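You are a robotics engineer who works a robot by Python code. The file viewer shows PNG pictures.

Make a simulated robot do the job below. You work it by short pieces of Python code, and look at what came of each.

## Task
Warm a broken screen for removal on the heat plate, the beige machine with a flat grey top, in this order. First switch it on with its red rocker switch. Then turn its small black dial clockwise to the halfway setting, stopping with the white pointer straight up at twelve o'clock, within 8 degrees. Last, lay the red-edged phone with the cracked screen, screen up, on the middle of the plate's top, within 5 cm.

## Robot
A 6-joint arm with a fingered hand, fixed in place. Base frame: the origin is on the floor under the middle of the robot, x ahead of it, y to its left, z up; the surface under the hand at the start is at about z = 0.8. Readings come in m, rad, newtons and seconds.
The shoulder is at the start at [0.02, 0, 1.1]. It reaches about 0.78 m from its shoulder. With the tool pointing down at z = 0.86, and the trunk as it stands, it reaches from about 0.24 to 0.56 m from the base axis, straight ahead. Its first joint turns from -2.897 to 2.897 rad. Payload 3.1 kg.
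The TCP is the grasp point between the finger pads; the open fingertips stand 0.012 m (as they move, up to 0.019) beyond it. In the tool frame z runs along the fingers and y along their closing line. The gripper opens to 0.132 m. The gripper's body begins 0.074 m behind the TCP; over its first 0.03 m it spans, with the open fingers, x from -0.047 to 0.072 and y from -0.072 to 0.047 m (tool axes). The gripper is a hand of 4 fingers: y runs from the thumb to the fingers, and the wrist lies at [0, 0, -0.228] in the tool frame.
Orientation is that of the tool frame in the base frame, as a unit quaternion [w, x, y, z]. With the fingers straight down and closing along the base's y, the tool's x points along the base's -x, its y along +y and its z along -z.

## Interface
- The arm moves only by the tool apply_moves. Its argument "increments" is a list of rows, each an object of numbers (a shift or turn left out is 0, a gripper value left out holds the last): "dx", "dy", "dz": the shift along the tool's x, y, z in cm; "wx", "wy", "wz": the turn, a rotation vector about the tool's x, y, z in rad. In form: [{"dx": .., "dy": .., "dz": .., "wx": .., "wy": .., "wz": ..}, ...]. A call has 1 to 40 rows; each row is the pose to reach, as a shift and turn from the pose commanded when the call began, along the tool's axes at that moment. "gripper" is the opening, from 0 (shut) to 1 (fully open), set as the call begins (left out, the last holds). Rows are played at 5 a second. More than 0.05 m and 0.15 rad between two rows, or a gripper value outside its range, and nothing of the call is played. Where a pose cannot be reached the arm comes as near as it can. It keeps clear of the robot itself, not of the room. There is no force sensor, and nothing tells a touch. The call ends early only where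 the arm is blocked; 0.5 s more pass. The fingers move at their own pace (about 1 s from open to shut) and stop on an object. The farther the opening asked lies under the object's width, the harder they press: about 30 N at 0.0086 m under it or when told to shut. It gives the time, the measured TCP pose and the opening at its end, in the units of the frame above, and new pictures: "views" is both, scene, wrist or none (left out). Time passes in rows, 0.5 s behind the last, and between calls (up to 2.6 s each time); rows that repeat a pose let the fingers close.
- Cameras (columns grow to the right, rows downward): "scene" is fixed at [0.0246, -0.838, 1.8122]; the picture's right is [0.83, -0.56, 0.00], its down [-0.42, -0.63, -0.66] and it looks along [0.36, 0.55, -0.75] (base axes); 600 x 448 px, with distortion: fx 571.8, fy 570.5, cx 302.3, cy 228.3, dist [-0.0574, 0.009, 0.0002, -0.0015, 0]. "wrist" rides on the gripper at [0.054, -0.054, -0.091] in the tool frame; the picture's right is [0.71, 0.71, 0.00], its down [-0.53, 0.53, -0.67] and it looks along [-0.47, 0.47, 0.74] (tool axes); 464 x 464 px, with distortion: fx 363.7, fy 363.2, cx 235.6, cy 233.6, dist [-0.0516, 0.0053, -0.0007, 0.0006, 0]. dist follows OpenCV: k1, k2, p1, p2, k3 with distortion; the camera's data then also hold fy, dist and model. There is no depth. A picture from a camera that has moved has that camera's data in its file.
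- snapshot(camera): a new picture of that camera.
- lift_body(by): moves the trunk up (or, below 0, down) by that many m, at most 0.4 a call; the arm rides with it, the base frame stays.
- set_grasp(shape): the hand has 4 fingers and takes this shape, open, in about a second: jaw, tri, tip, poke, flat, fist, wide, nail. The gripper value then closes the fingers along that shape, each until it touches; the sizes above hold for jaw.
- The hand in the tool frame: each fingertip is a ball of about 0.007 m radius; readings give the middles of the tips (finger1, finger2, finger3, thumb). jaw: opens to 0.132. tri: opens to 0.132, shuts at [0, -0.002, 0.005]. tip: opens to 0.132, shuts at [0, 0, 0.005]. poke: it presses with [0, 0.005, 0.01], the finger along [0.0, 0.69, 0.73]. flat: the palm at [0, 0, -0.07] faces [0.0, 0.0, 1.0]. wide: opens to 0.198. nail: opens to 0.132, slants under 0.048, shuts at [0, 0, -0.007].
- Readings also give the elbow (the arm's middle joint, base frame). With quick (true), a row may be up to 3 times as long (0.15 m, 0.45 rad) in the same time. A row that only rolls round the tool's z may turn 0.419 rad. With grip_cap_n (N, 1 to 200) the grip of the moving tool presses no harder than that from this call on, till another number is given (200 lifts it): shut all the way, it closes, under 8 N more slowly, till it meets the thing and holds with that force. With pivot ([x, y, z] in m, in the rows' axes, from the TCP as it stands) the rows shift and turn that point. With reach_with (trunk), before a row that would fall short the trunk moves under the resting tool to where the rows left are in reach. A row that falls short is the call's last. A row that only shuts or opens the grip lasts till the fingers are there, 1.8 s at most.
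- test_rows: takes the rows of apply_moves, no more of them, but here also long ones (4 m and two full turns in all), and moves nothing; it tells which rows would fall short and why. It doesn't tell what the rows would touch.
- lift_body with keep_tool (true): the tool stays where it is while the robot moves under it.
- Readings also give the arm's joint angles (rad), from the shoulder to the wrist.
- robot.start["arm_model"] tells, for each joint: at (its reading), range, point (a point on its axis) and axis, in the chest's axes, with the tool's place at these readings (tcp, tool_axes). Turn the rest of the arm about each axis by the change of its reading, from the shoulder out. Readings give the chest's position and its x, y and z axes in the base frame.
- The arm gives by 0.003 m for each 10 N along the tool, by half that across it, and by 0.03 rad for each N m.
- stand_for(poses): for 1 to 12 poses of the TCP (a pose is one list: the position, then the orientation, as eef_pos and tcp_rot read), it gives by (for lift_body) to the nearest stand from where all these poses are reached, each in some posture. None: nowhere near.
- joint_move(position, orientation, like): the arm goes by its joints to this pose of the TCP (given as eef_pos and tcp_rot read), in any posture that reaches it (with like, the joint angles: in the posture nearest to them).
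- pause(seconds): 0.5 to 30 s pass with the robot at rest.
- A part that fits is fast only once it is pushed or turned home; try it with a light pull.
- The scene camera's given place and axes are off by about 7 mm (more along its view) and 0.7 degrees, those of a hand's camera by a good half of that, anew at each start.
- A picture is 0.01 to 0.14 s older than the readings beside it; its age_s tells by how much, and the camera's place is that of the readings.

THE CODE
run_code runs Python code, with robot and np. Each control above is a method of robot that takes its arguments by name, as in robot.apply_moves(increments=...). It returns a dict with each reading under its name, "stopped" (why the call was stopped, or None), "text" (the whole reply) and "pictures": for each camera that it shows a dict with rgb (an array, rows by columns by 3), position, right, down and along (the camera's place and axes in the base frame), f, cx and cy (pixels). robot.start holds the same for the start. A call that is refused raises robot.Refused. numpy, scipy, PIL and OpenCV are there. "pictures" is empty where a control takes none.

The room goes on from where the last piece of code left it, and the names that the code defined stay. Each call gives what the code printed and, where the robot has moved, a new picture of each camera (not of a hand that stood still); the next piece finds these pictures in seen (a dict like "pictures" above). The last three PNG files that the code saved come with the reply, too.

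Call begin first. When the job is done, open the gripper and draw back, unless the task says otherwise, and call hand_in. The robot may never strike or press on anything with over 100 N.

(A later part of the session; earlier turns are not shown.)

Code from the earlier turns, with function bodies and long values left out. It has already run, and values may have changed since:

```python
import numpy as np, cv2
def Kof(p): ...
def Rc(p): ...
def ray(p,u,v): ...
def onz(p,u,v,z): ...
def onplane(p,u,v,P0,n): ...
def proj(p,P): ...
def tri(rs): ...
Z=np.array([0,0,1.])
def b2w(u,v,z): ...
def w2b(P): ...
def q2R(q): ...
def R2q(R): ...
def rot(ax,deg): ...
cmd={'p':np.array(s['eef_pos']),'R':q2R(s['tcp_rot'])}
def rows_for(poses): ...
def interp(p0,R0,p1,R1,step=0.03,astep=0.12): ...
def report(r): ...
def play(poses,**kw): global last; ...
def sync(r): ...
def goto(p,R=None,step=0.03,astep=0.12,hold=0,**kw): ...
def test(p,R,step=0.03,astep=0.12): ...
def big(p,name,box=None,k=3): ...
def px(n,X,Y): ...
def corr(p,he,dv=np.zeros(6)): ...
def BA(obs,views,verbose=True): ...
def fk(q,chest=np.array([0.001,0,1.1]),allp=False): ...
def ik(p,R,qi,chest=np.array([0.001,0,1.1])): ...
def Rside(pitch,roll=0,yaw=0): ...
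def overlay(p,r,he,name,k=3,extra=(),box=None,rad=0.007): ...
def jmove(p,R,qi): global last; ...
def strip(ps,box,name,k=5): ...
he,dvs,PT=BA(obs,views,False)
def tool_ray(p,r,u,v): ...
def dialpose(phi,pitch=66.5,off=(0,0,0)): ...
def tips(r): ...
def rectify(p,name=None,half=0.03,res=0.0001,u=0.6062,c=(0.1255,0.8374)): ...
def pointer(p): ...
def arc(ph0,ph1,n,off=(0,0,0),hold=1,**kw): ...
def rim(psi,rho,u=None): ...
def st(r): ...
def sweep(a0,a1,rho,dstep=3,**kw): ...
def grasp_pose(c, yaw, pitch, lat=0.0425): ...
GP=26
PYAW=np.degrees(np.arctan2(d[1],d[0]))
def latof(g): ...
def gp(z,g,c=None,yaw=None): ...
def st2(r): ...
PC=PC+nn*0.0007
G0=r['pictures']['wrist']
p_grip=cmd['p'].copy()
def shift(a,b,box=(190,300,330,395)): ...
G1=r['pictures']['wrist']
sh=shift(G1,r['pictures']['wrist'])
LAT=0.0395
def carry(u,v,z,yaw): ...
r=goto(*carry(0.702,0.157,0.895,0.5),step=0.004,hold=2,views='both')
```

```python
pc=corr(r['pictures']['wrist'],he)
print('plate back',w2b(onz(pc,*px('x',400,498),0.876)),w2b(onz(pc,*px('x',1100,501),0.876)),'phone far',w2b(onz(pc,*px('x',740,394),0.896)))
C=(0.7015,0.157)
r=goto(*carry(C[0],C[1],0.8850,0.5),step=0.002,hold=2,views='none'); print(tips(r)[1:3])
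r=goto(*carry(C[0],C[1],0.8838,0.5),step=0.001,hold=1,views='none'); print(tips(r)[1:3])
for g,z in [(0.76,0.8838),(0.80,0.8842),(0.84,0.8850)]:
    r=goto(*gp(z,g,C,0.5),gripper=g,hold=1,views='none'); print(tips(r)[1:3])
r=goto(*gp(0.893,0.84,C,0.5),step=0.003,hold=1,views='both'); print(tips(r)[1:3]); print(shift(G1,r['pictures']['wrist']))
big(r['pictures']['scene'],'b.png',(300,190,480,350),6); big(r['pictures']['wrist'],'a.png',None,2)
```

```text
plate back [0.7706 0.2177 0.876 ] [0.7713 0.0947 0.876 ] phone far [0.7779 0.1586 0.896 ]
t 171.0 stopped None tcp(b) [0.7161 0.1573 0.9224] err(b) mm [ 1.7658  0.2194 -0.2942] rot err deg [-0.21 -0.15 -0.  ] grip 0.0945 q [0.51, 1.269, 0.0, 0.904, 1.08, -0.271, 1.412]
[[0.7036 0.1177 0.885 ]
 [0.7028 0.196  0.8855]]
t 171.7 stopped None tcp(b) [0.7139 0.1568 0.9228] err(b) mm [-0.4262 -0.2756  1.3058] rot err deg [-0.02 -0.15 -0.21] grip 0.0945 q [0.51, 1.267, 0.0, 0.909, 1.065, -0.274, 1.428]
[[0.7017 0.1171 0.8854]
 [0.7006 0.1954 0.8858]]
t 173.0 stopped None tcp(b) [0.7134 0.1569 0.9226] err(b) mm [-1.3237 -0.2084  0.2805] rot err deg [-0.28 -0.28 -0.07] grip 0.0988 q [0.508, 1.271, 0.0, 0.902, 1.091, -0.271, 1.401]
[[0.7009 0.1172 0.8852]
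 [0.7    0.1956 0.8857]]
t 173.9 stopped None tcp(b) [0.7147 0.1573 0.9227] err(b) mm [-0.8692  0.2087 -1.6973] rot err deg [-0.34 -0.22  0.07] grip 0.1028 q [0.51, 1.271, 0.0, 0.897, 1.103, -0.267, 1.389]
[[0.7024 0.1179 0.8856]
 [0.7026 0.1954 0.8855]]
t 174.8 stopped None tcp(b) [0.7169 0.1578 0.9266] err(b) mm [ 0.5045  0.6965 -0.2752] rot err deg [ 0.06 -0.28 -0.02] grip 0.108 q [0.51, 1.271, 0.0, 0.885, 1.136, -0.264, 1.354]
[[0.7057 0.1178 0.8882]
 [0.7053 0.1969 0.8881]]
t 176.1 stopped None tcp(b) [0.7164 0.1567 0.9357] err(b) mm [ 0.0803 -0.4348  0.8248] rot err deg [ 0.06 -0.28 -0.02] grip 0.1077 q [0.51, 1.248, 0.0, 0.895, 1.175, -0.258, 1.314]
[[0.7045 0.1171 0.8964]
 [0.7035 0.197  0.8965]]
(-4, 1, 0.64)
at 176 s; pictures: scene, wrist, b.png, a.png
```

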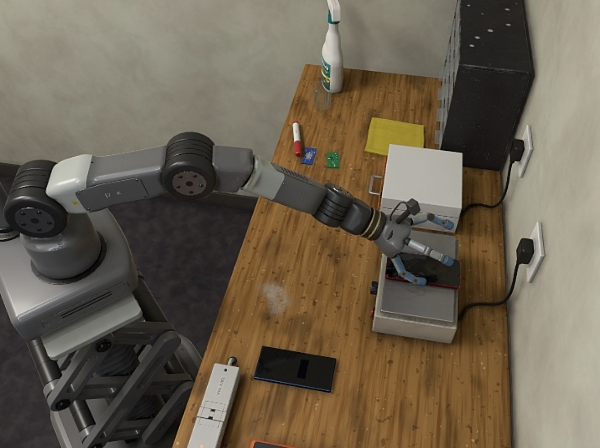

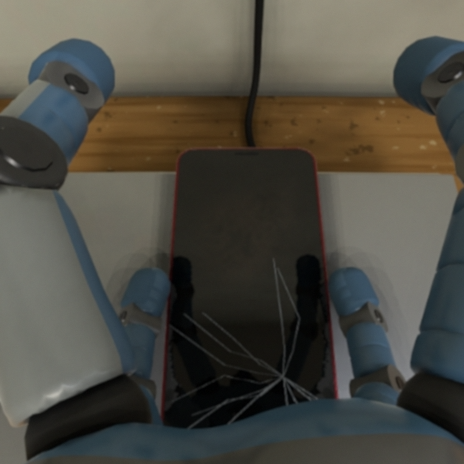

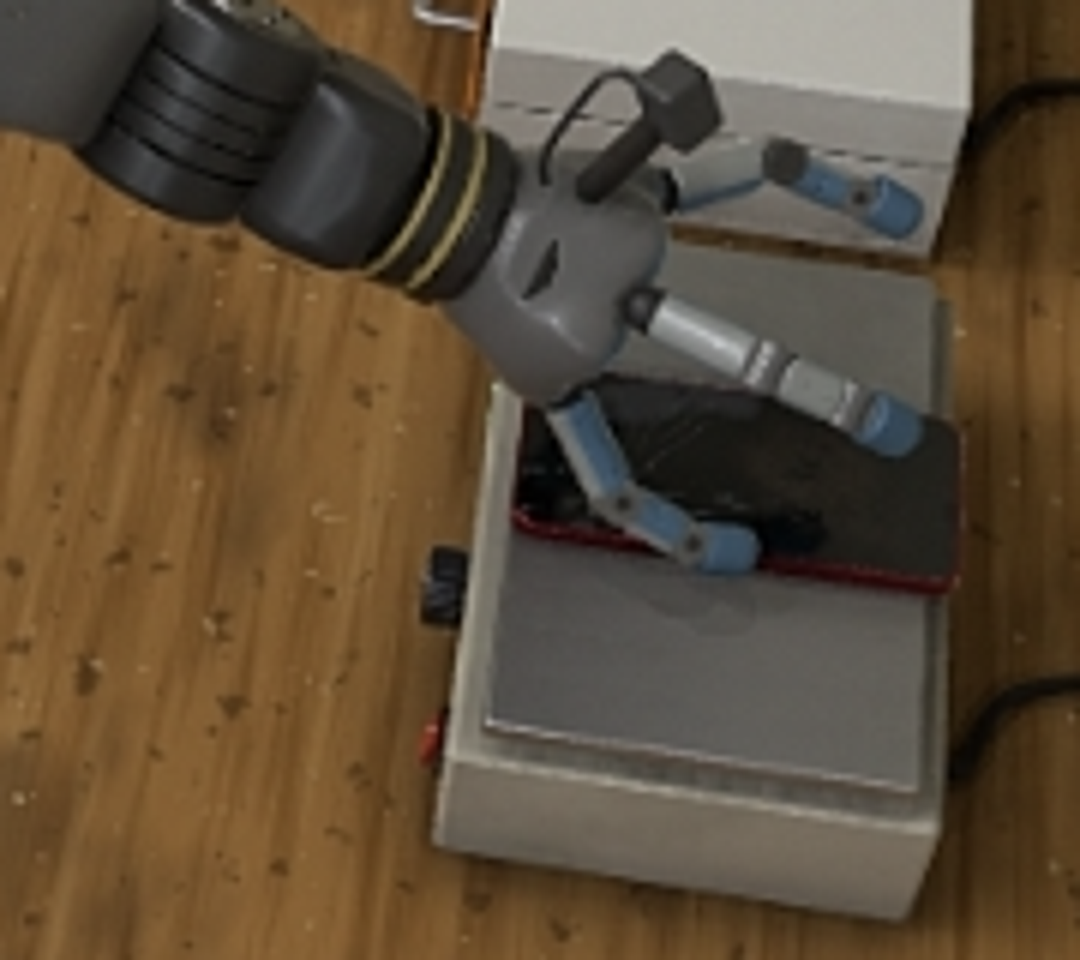

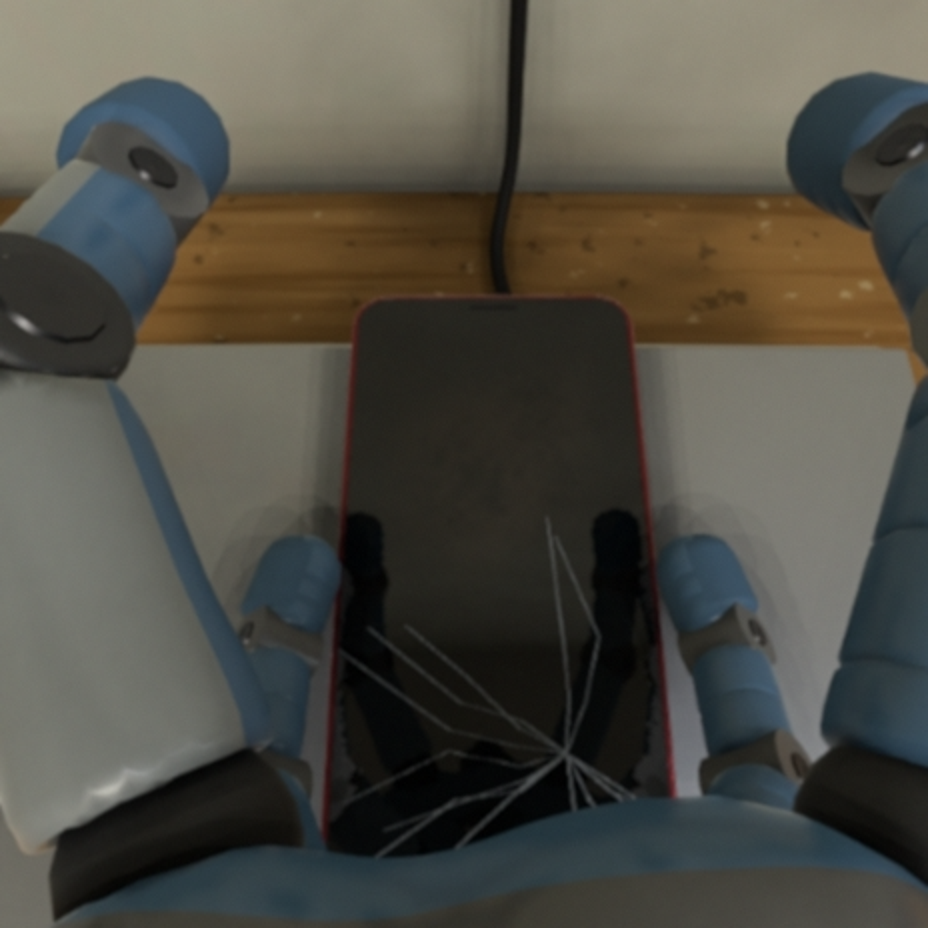

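```python
print(r['text'])
def phone_edges(p,rows):
    im=p['rgb'].astype(float); red=im[...,0]-(im[...,1]+im[...,2])/2
    out=[]
    for y in rows:
        line=red[y-2:y+3].mean(0); res=[]
        for lo,hi in [(150,195),(305,350)]:
            i=lo+np.argmax(line[lo:hi]); w=np.clip(line[i-3:i+4]-line[i]*0.5,0,None); res.append((np.arange(i-3,i+4)*w).sum()/w.sum())
        out.append((y,*res))
    return out
def widths(p,z,rows):
    pc=corr(p,he)
    return [round(np.linalg.norm(onz(pc,a,y,z)-onz(pc,b,y,z))*1000,1) for y,a,b in phone_edges(p,rows)]
rows=[200,220,240,370,385]
print('on bench',widths(G0,0.8085,rows))
for z in [0.885,0.889,0.893]: print('now',z,widths(r['pictures']['wrist'],z,rows))
```

```text
t: 176.1
eef_pos: [0.6174, -0.3958, 0.9357]
tcp_rot: [-0.004, 0.604, -0.597, 0.529]
grip_width: 0.1077
shape: jaw
fingertips: [[0.062, 0.0001, 0.0056], [-0.0009, 0.0567, 0.0061], [-0.0574, 0.0002, 0.0062], [0.0004, -0.0623, 0.0049]]
joint angles: [0.51, 1.248, 0.0, 0.895, 1.175, -0.258, 1.314]
elbow: [0.2563, -0.1339, 1.1582]
joints allow a turn about the tool's z of: [1.745, -4.363]
trunk travel left (down, up): [-0.225, 0.161]
chest position: [0.0013, 0.0012, 1.1002]
chest axes: [[1.0, 0.0, -0.0014], [0.0, 1.0, 0.0], [0.0014, 0.0, 1.0]]
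on bench [np.float64(90.2), np.float64(88.2), np.float64(86.3), np.float64(72.5), np.float64(72.4)]
now 0.885 [np.float64(70.2), np.float64(70.1), np.float64(70.2), np.float64(70.0), np.float64(69.9)]
now 0.889 [np.float64(68.4), np.float64(68.4), np.float64(68.4), np.float64(68.2), np.float64(68.2)]
now 0.893 [np.float64(66.7), np.float64(66.6), np.float64(66.6), np.float64(66.5), np.float64(66.4)]
at 176 s; pictures: none, as the robot has not moved
```

```python
r=goto(*gp(0.925,0.84,(0.695,0.157),0.5),step=0.006,hold=1,views='wrist'); print(r['fingertips']); print(widths(r['pictures']['wrist'],0.885,[220,240]))
r=goto(*gp(0.98,0.84,(0.66,0.157),0.5),step=0.015,hold=2,gripper=1.0,views='wrist'); F1=r['pictures']['wrist']; big(F1,'a.png',None,3)
r=goto(*gp(0.97,0.84,(0.52,0.14),0.5),step=0.02,views='none')
r=goto(*gp(0.93,0.84,(0.49,0.13),0.5),step=0.02,hold=2,views='both'); F2=r['pictures']['wrist']; big(F2,'b.png',None,3)
print(pointer(F2)[0], r['fingertips'])
big(r['pictures']['scene'],'c.png',None,3)
```

```text
t 177.7 stopped None tcp(b) [0.7105 0.1573 0.9662] err(b) mm [ 0.6406  0.1309 -0.6752] rot err deg [-0.15 -0.22 -0.14] grip 0.1109 q [0.506, 1.136, 0.0, 1.0, 1.213, -0.258, 1.276]
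[[0.062, 0.0001, 0.0056], [0.0003, 0.0619, 0.0047], [-0.0623, 0.0, 0.0045], [0.0004, -0.0623, 0.0049]]
[np.float64(70.5), np.float64(70.4)]
t 179.3 stopped None tcp(b) [0.675  0.1578 1.0226] err(b) mm [0.1438 0.6965 0.7248] rot err deg [-0.08 -0.28 -0.08] grip 0.1318 q [0.487, 0.885, 0.0, 1.285, 1.133, -0.286, 1.37]
t 181.4 stopped None tcp(b) [0.5338 0.1409 1.0109] err(b) mm [-1.0654  0.7967 -0.9752] rot err deg [-0.21 -0.15 -0.  ] grip 0.1318 q [0.41, 0.515, 0.0, 2.059, 0.6, -0.604, 2.011]
t 183.1 stopped None tcp(b) [0.5043 0.1311 0.9711] err(b) mm [-0.5518  0.9679 -0.7752] rot err deg [-0.21 -0.15 -0.  ] grip 0.1318 q [0.407, 0.576, 0.0, 2.194, 0.482, -0.773, 2.168]
(np.float64(-0.2), np.float64(-5.7)) [[0.0733, 0.0002, 0.0069], [-0.0001, 0.0727, 0.0052], [-0.0735, 0.0002, 0.0053], [-0.0001, -0.0729, 0.0054]]
at 183 s; pictures: scene, wrist, a.png, b.png, c.png
```

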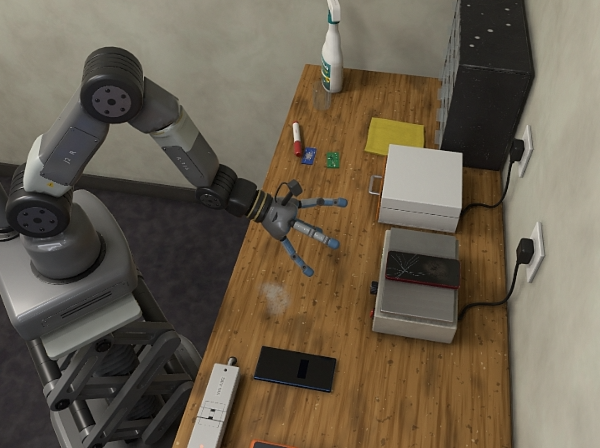

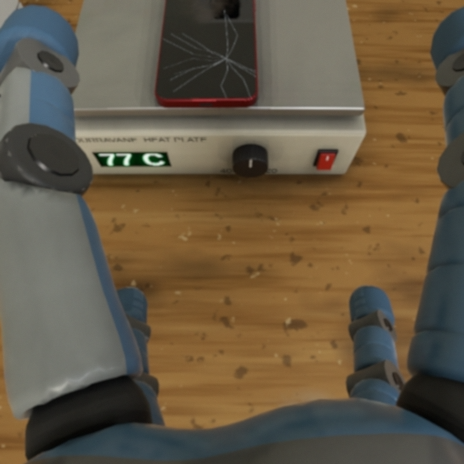

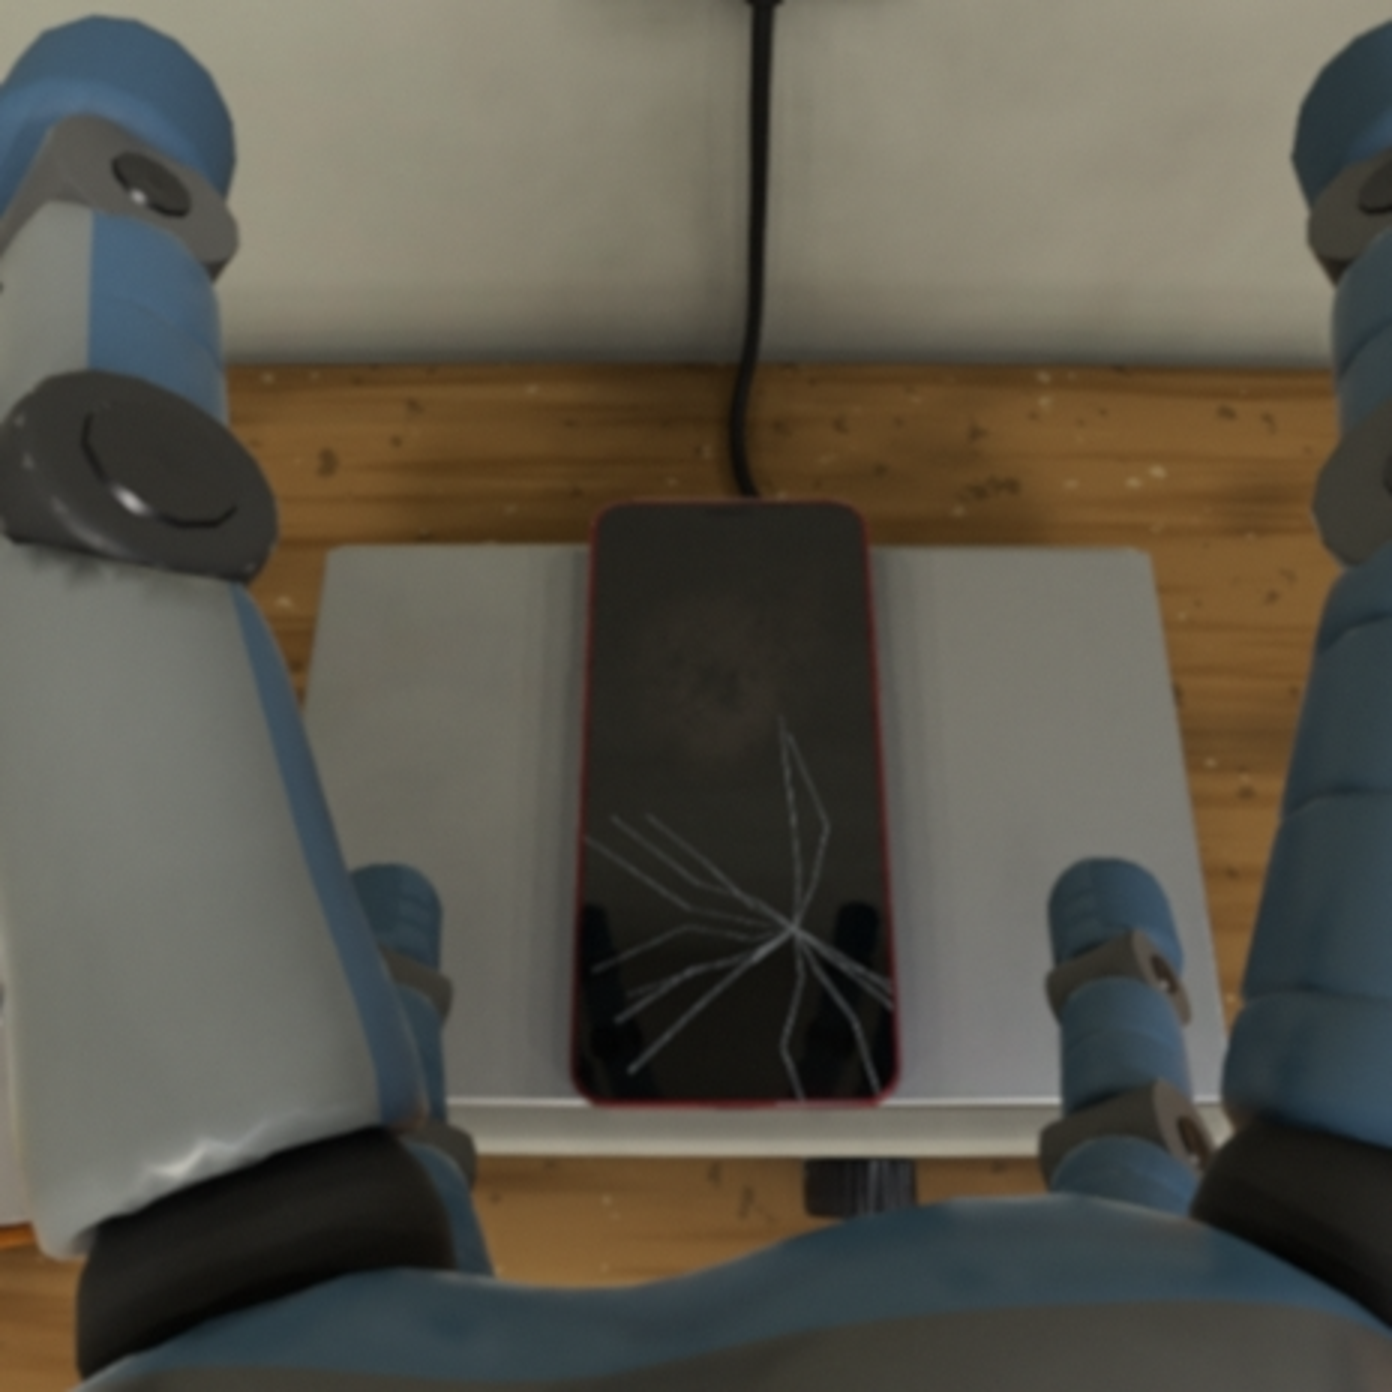

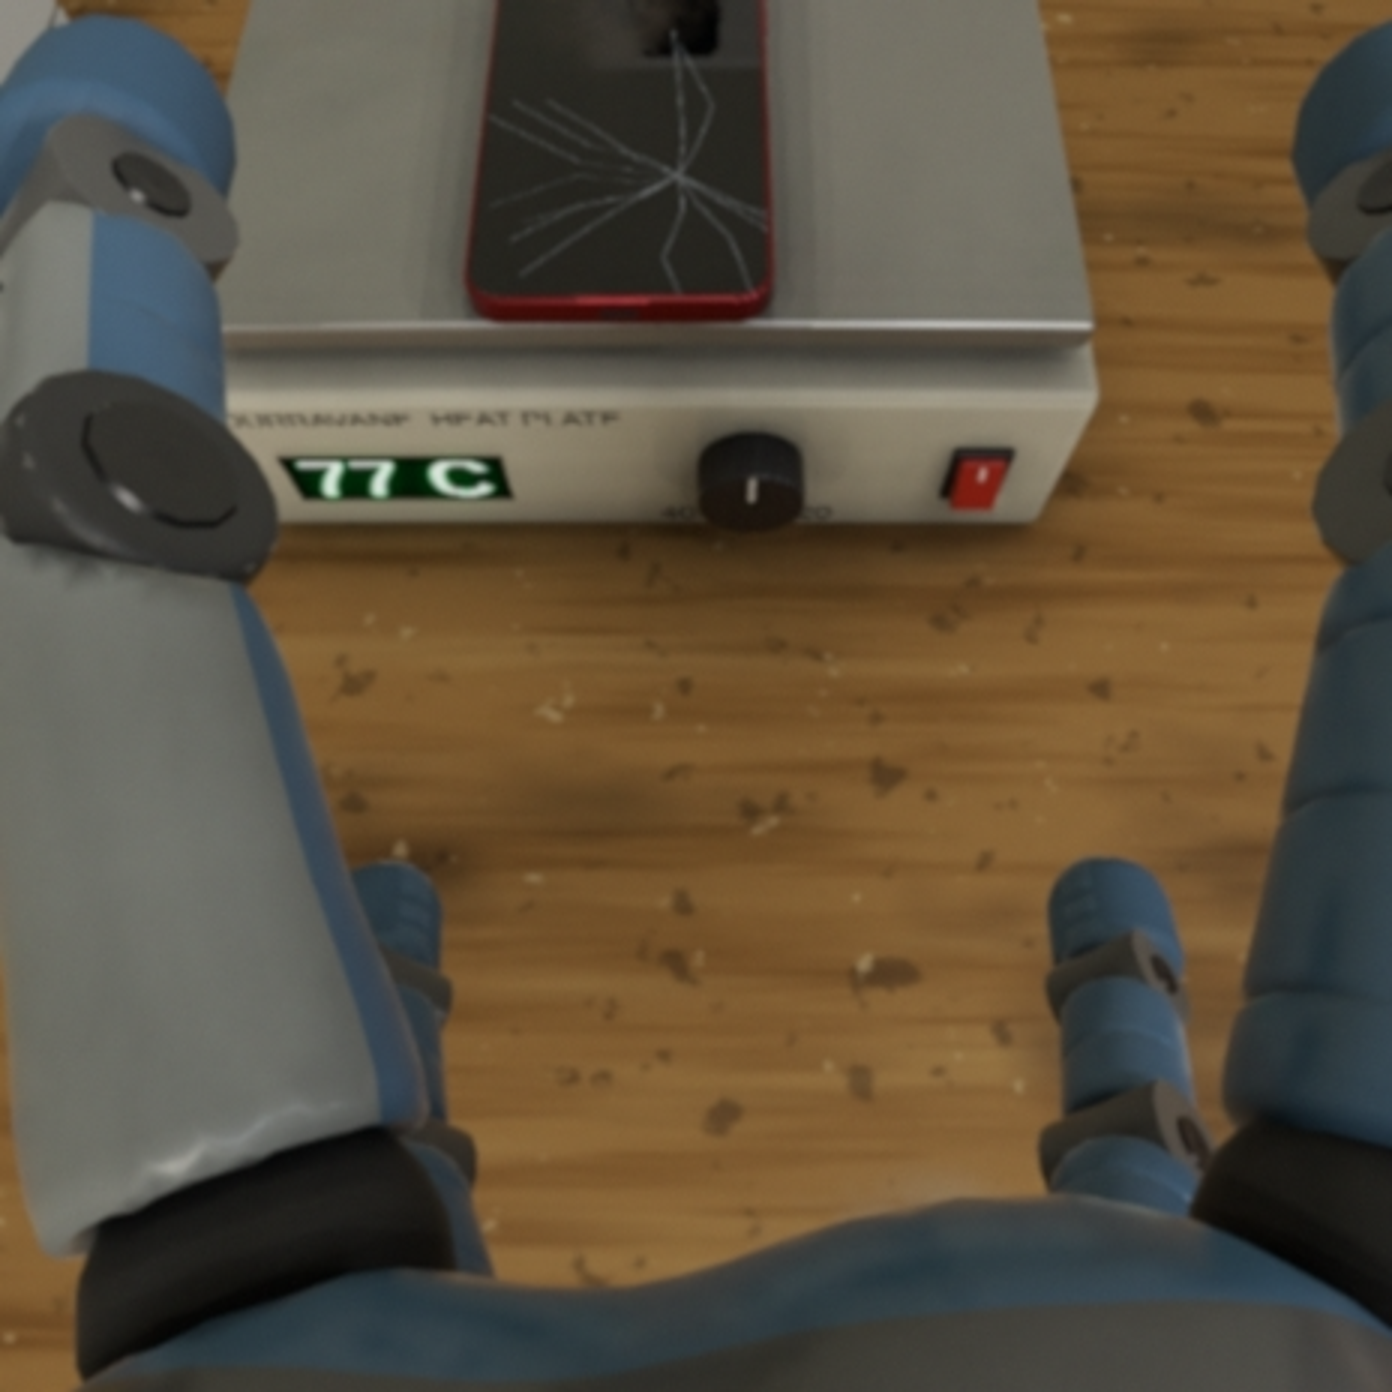

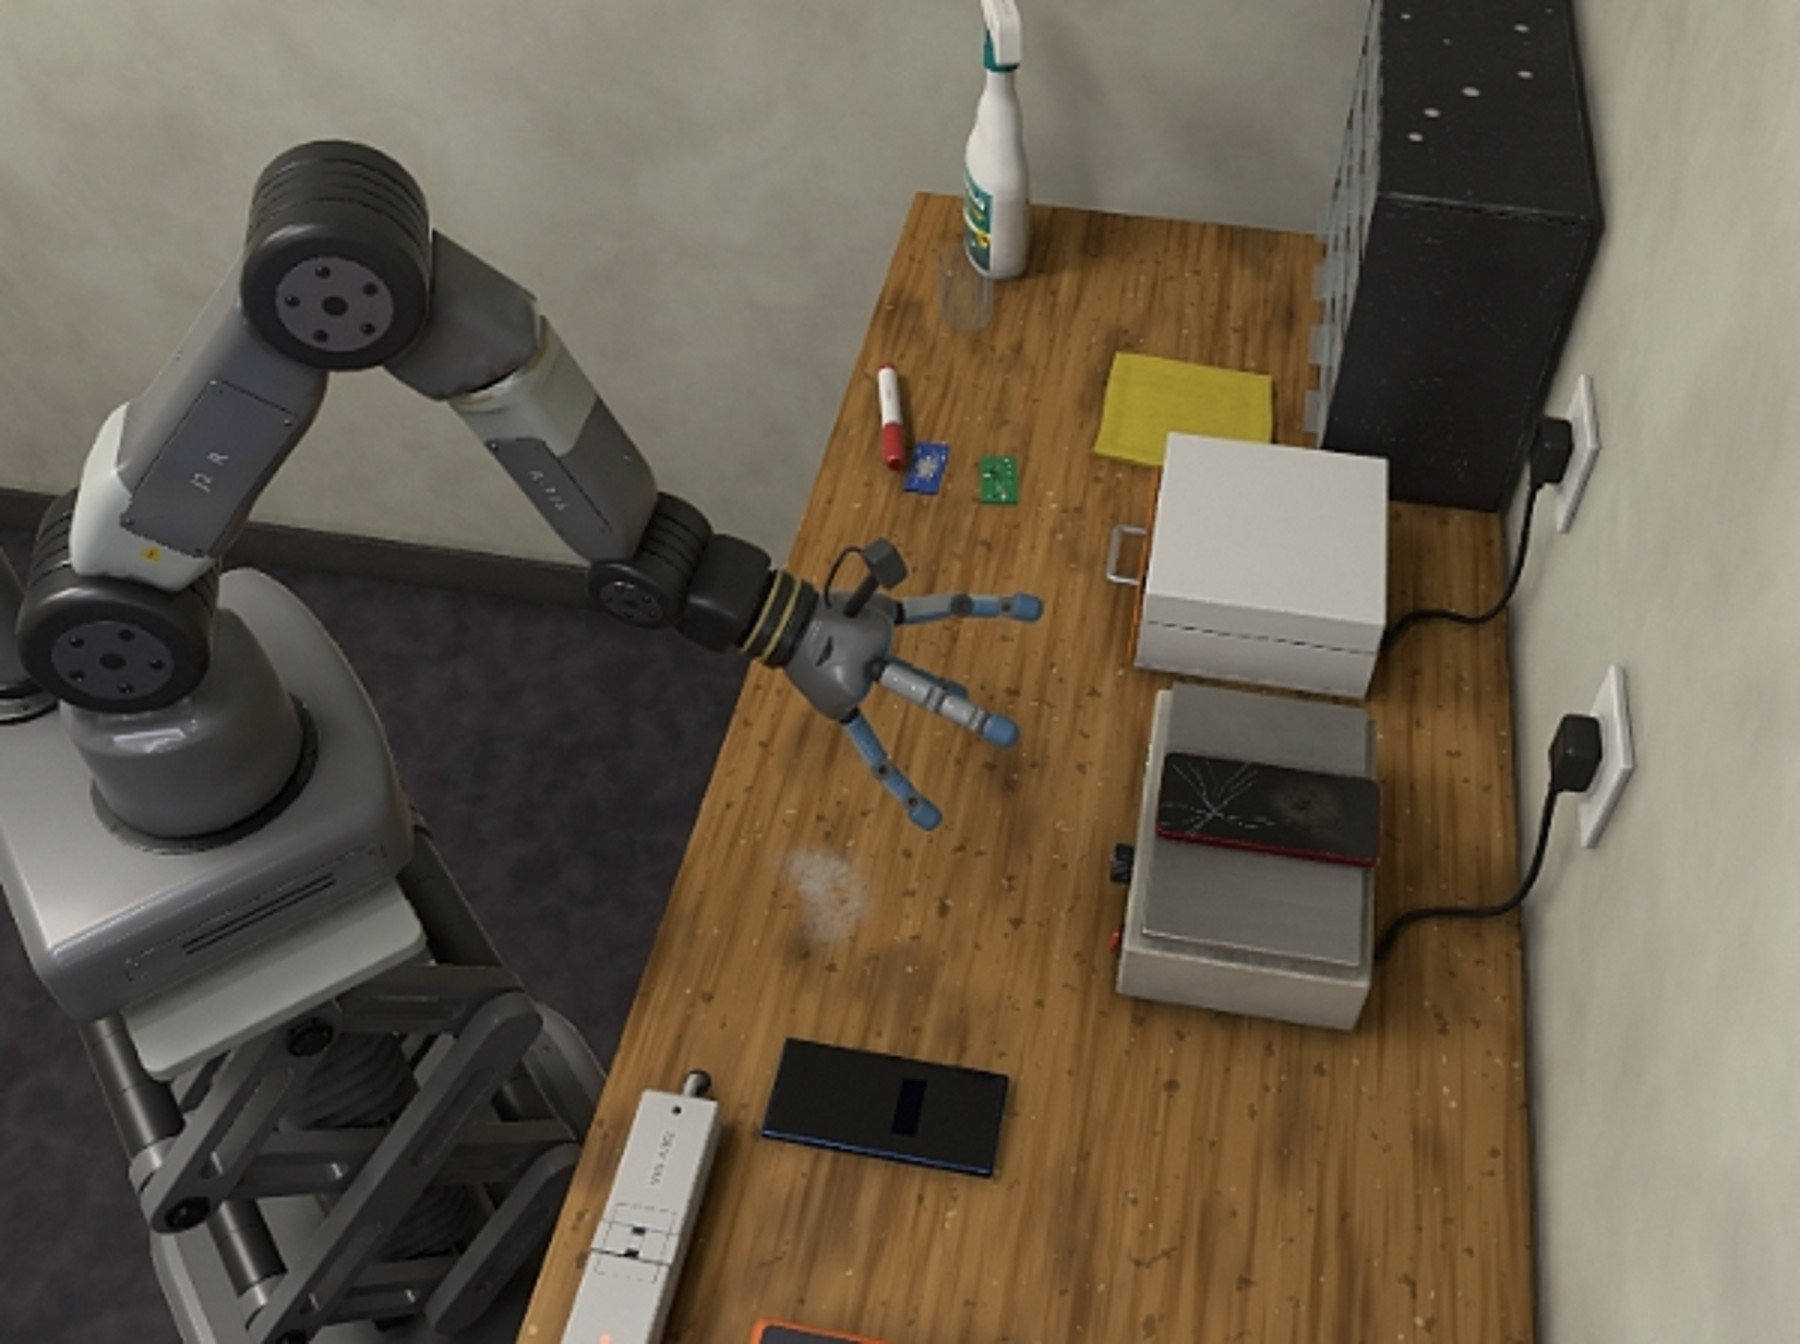

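```python
pc=corr(F1,he); f=lambda xy,z:w2b(onz(pc,*px('x',*xy),z))
BL,BR,Fr=f((327,546),0.876),f((1150,550),0.876),f((1000,1102),0.876)
pl=np.array([((BL[0]+BR[0])/2+Fr[0])/2,(BL[1]+BR[1])/2]); ph=(f((730,501),0.885)+f((737,1104),0.885))[:2]/2
print('plate',pl,'phone',ph,'offset mm',(ph-pl)*1000)
r=goto(*gp(0.96,0.84,(0.45,0.13),0.5),step=0.02,views='none')
robot.pause(seconds=8)
a=robot.snapshot(camera='wrist')['pictures']['wrist']; big(a,'a.png',(80,0,400,200),4)
```

```text
plate [0.7025 0.1557] phone [0.7063 0.1573] offset mm [3.7999 1.643 ]
t 184.3 stopped None tcp(b) [0.4651 0.1279 1.0026] err(b) mm [ 0.2038 -2.2141  0.7248] rot err deg [-0.21 -0.15 -0.  ] grip 0.1318 q [0.354, 0.394, 0.0, 2.356, 0.557, -0.766, 2.129]
at 192 s; pictures: scene, wrist, a.png
```

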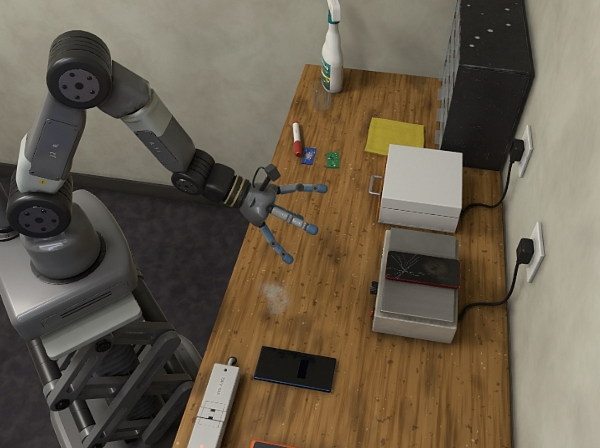

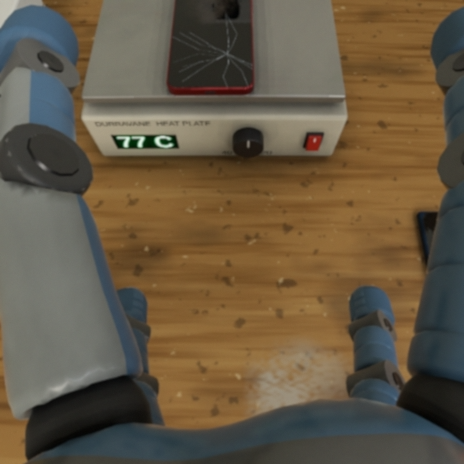

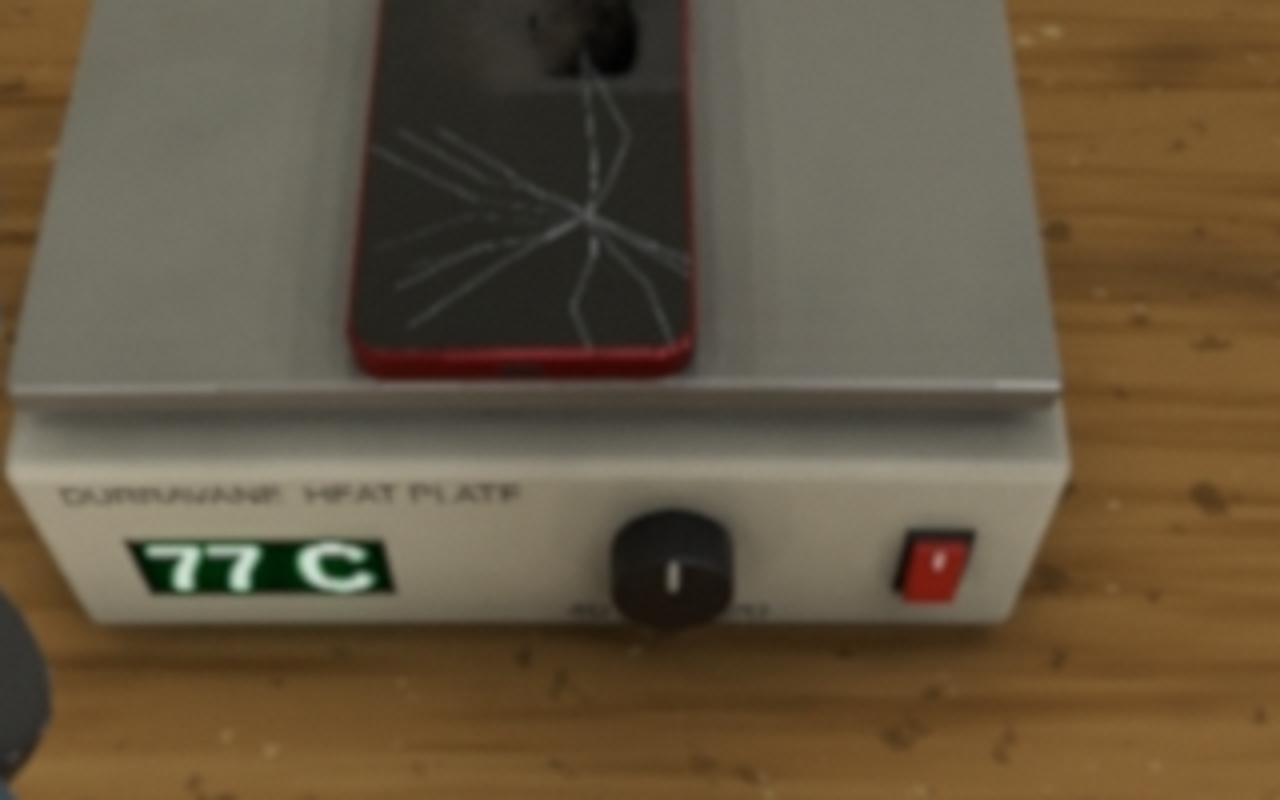

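Request:
hand_in()

```text
Handed in.
```

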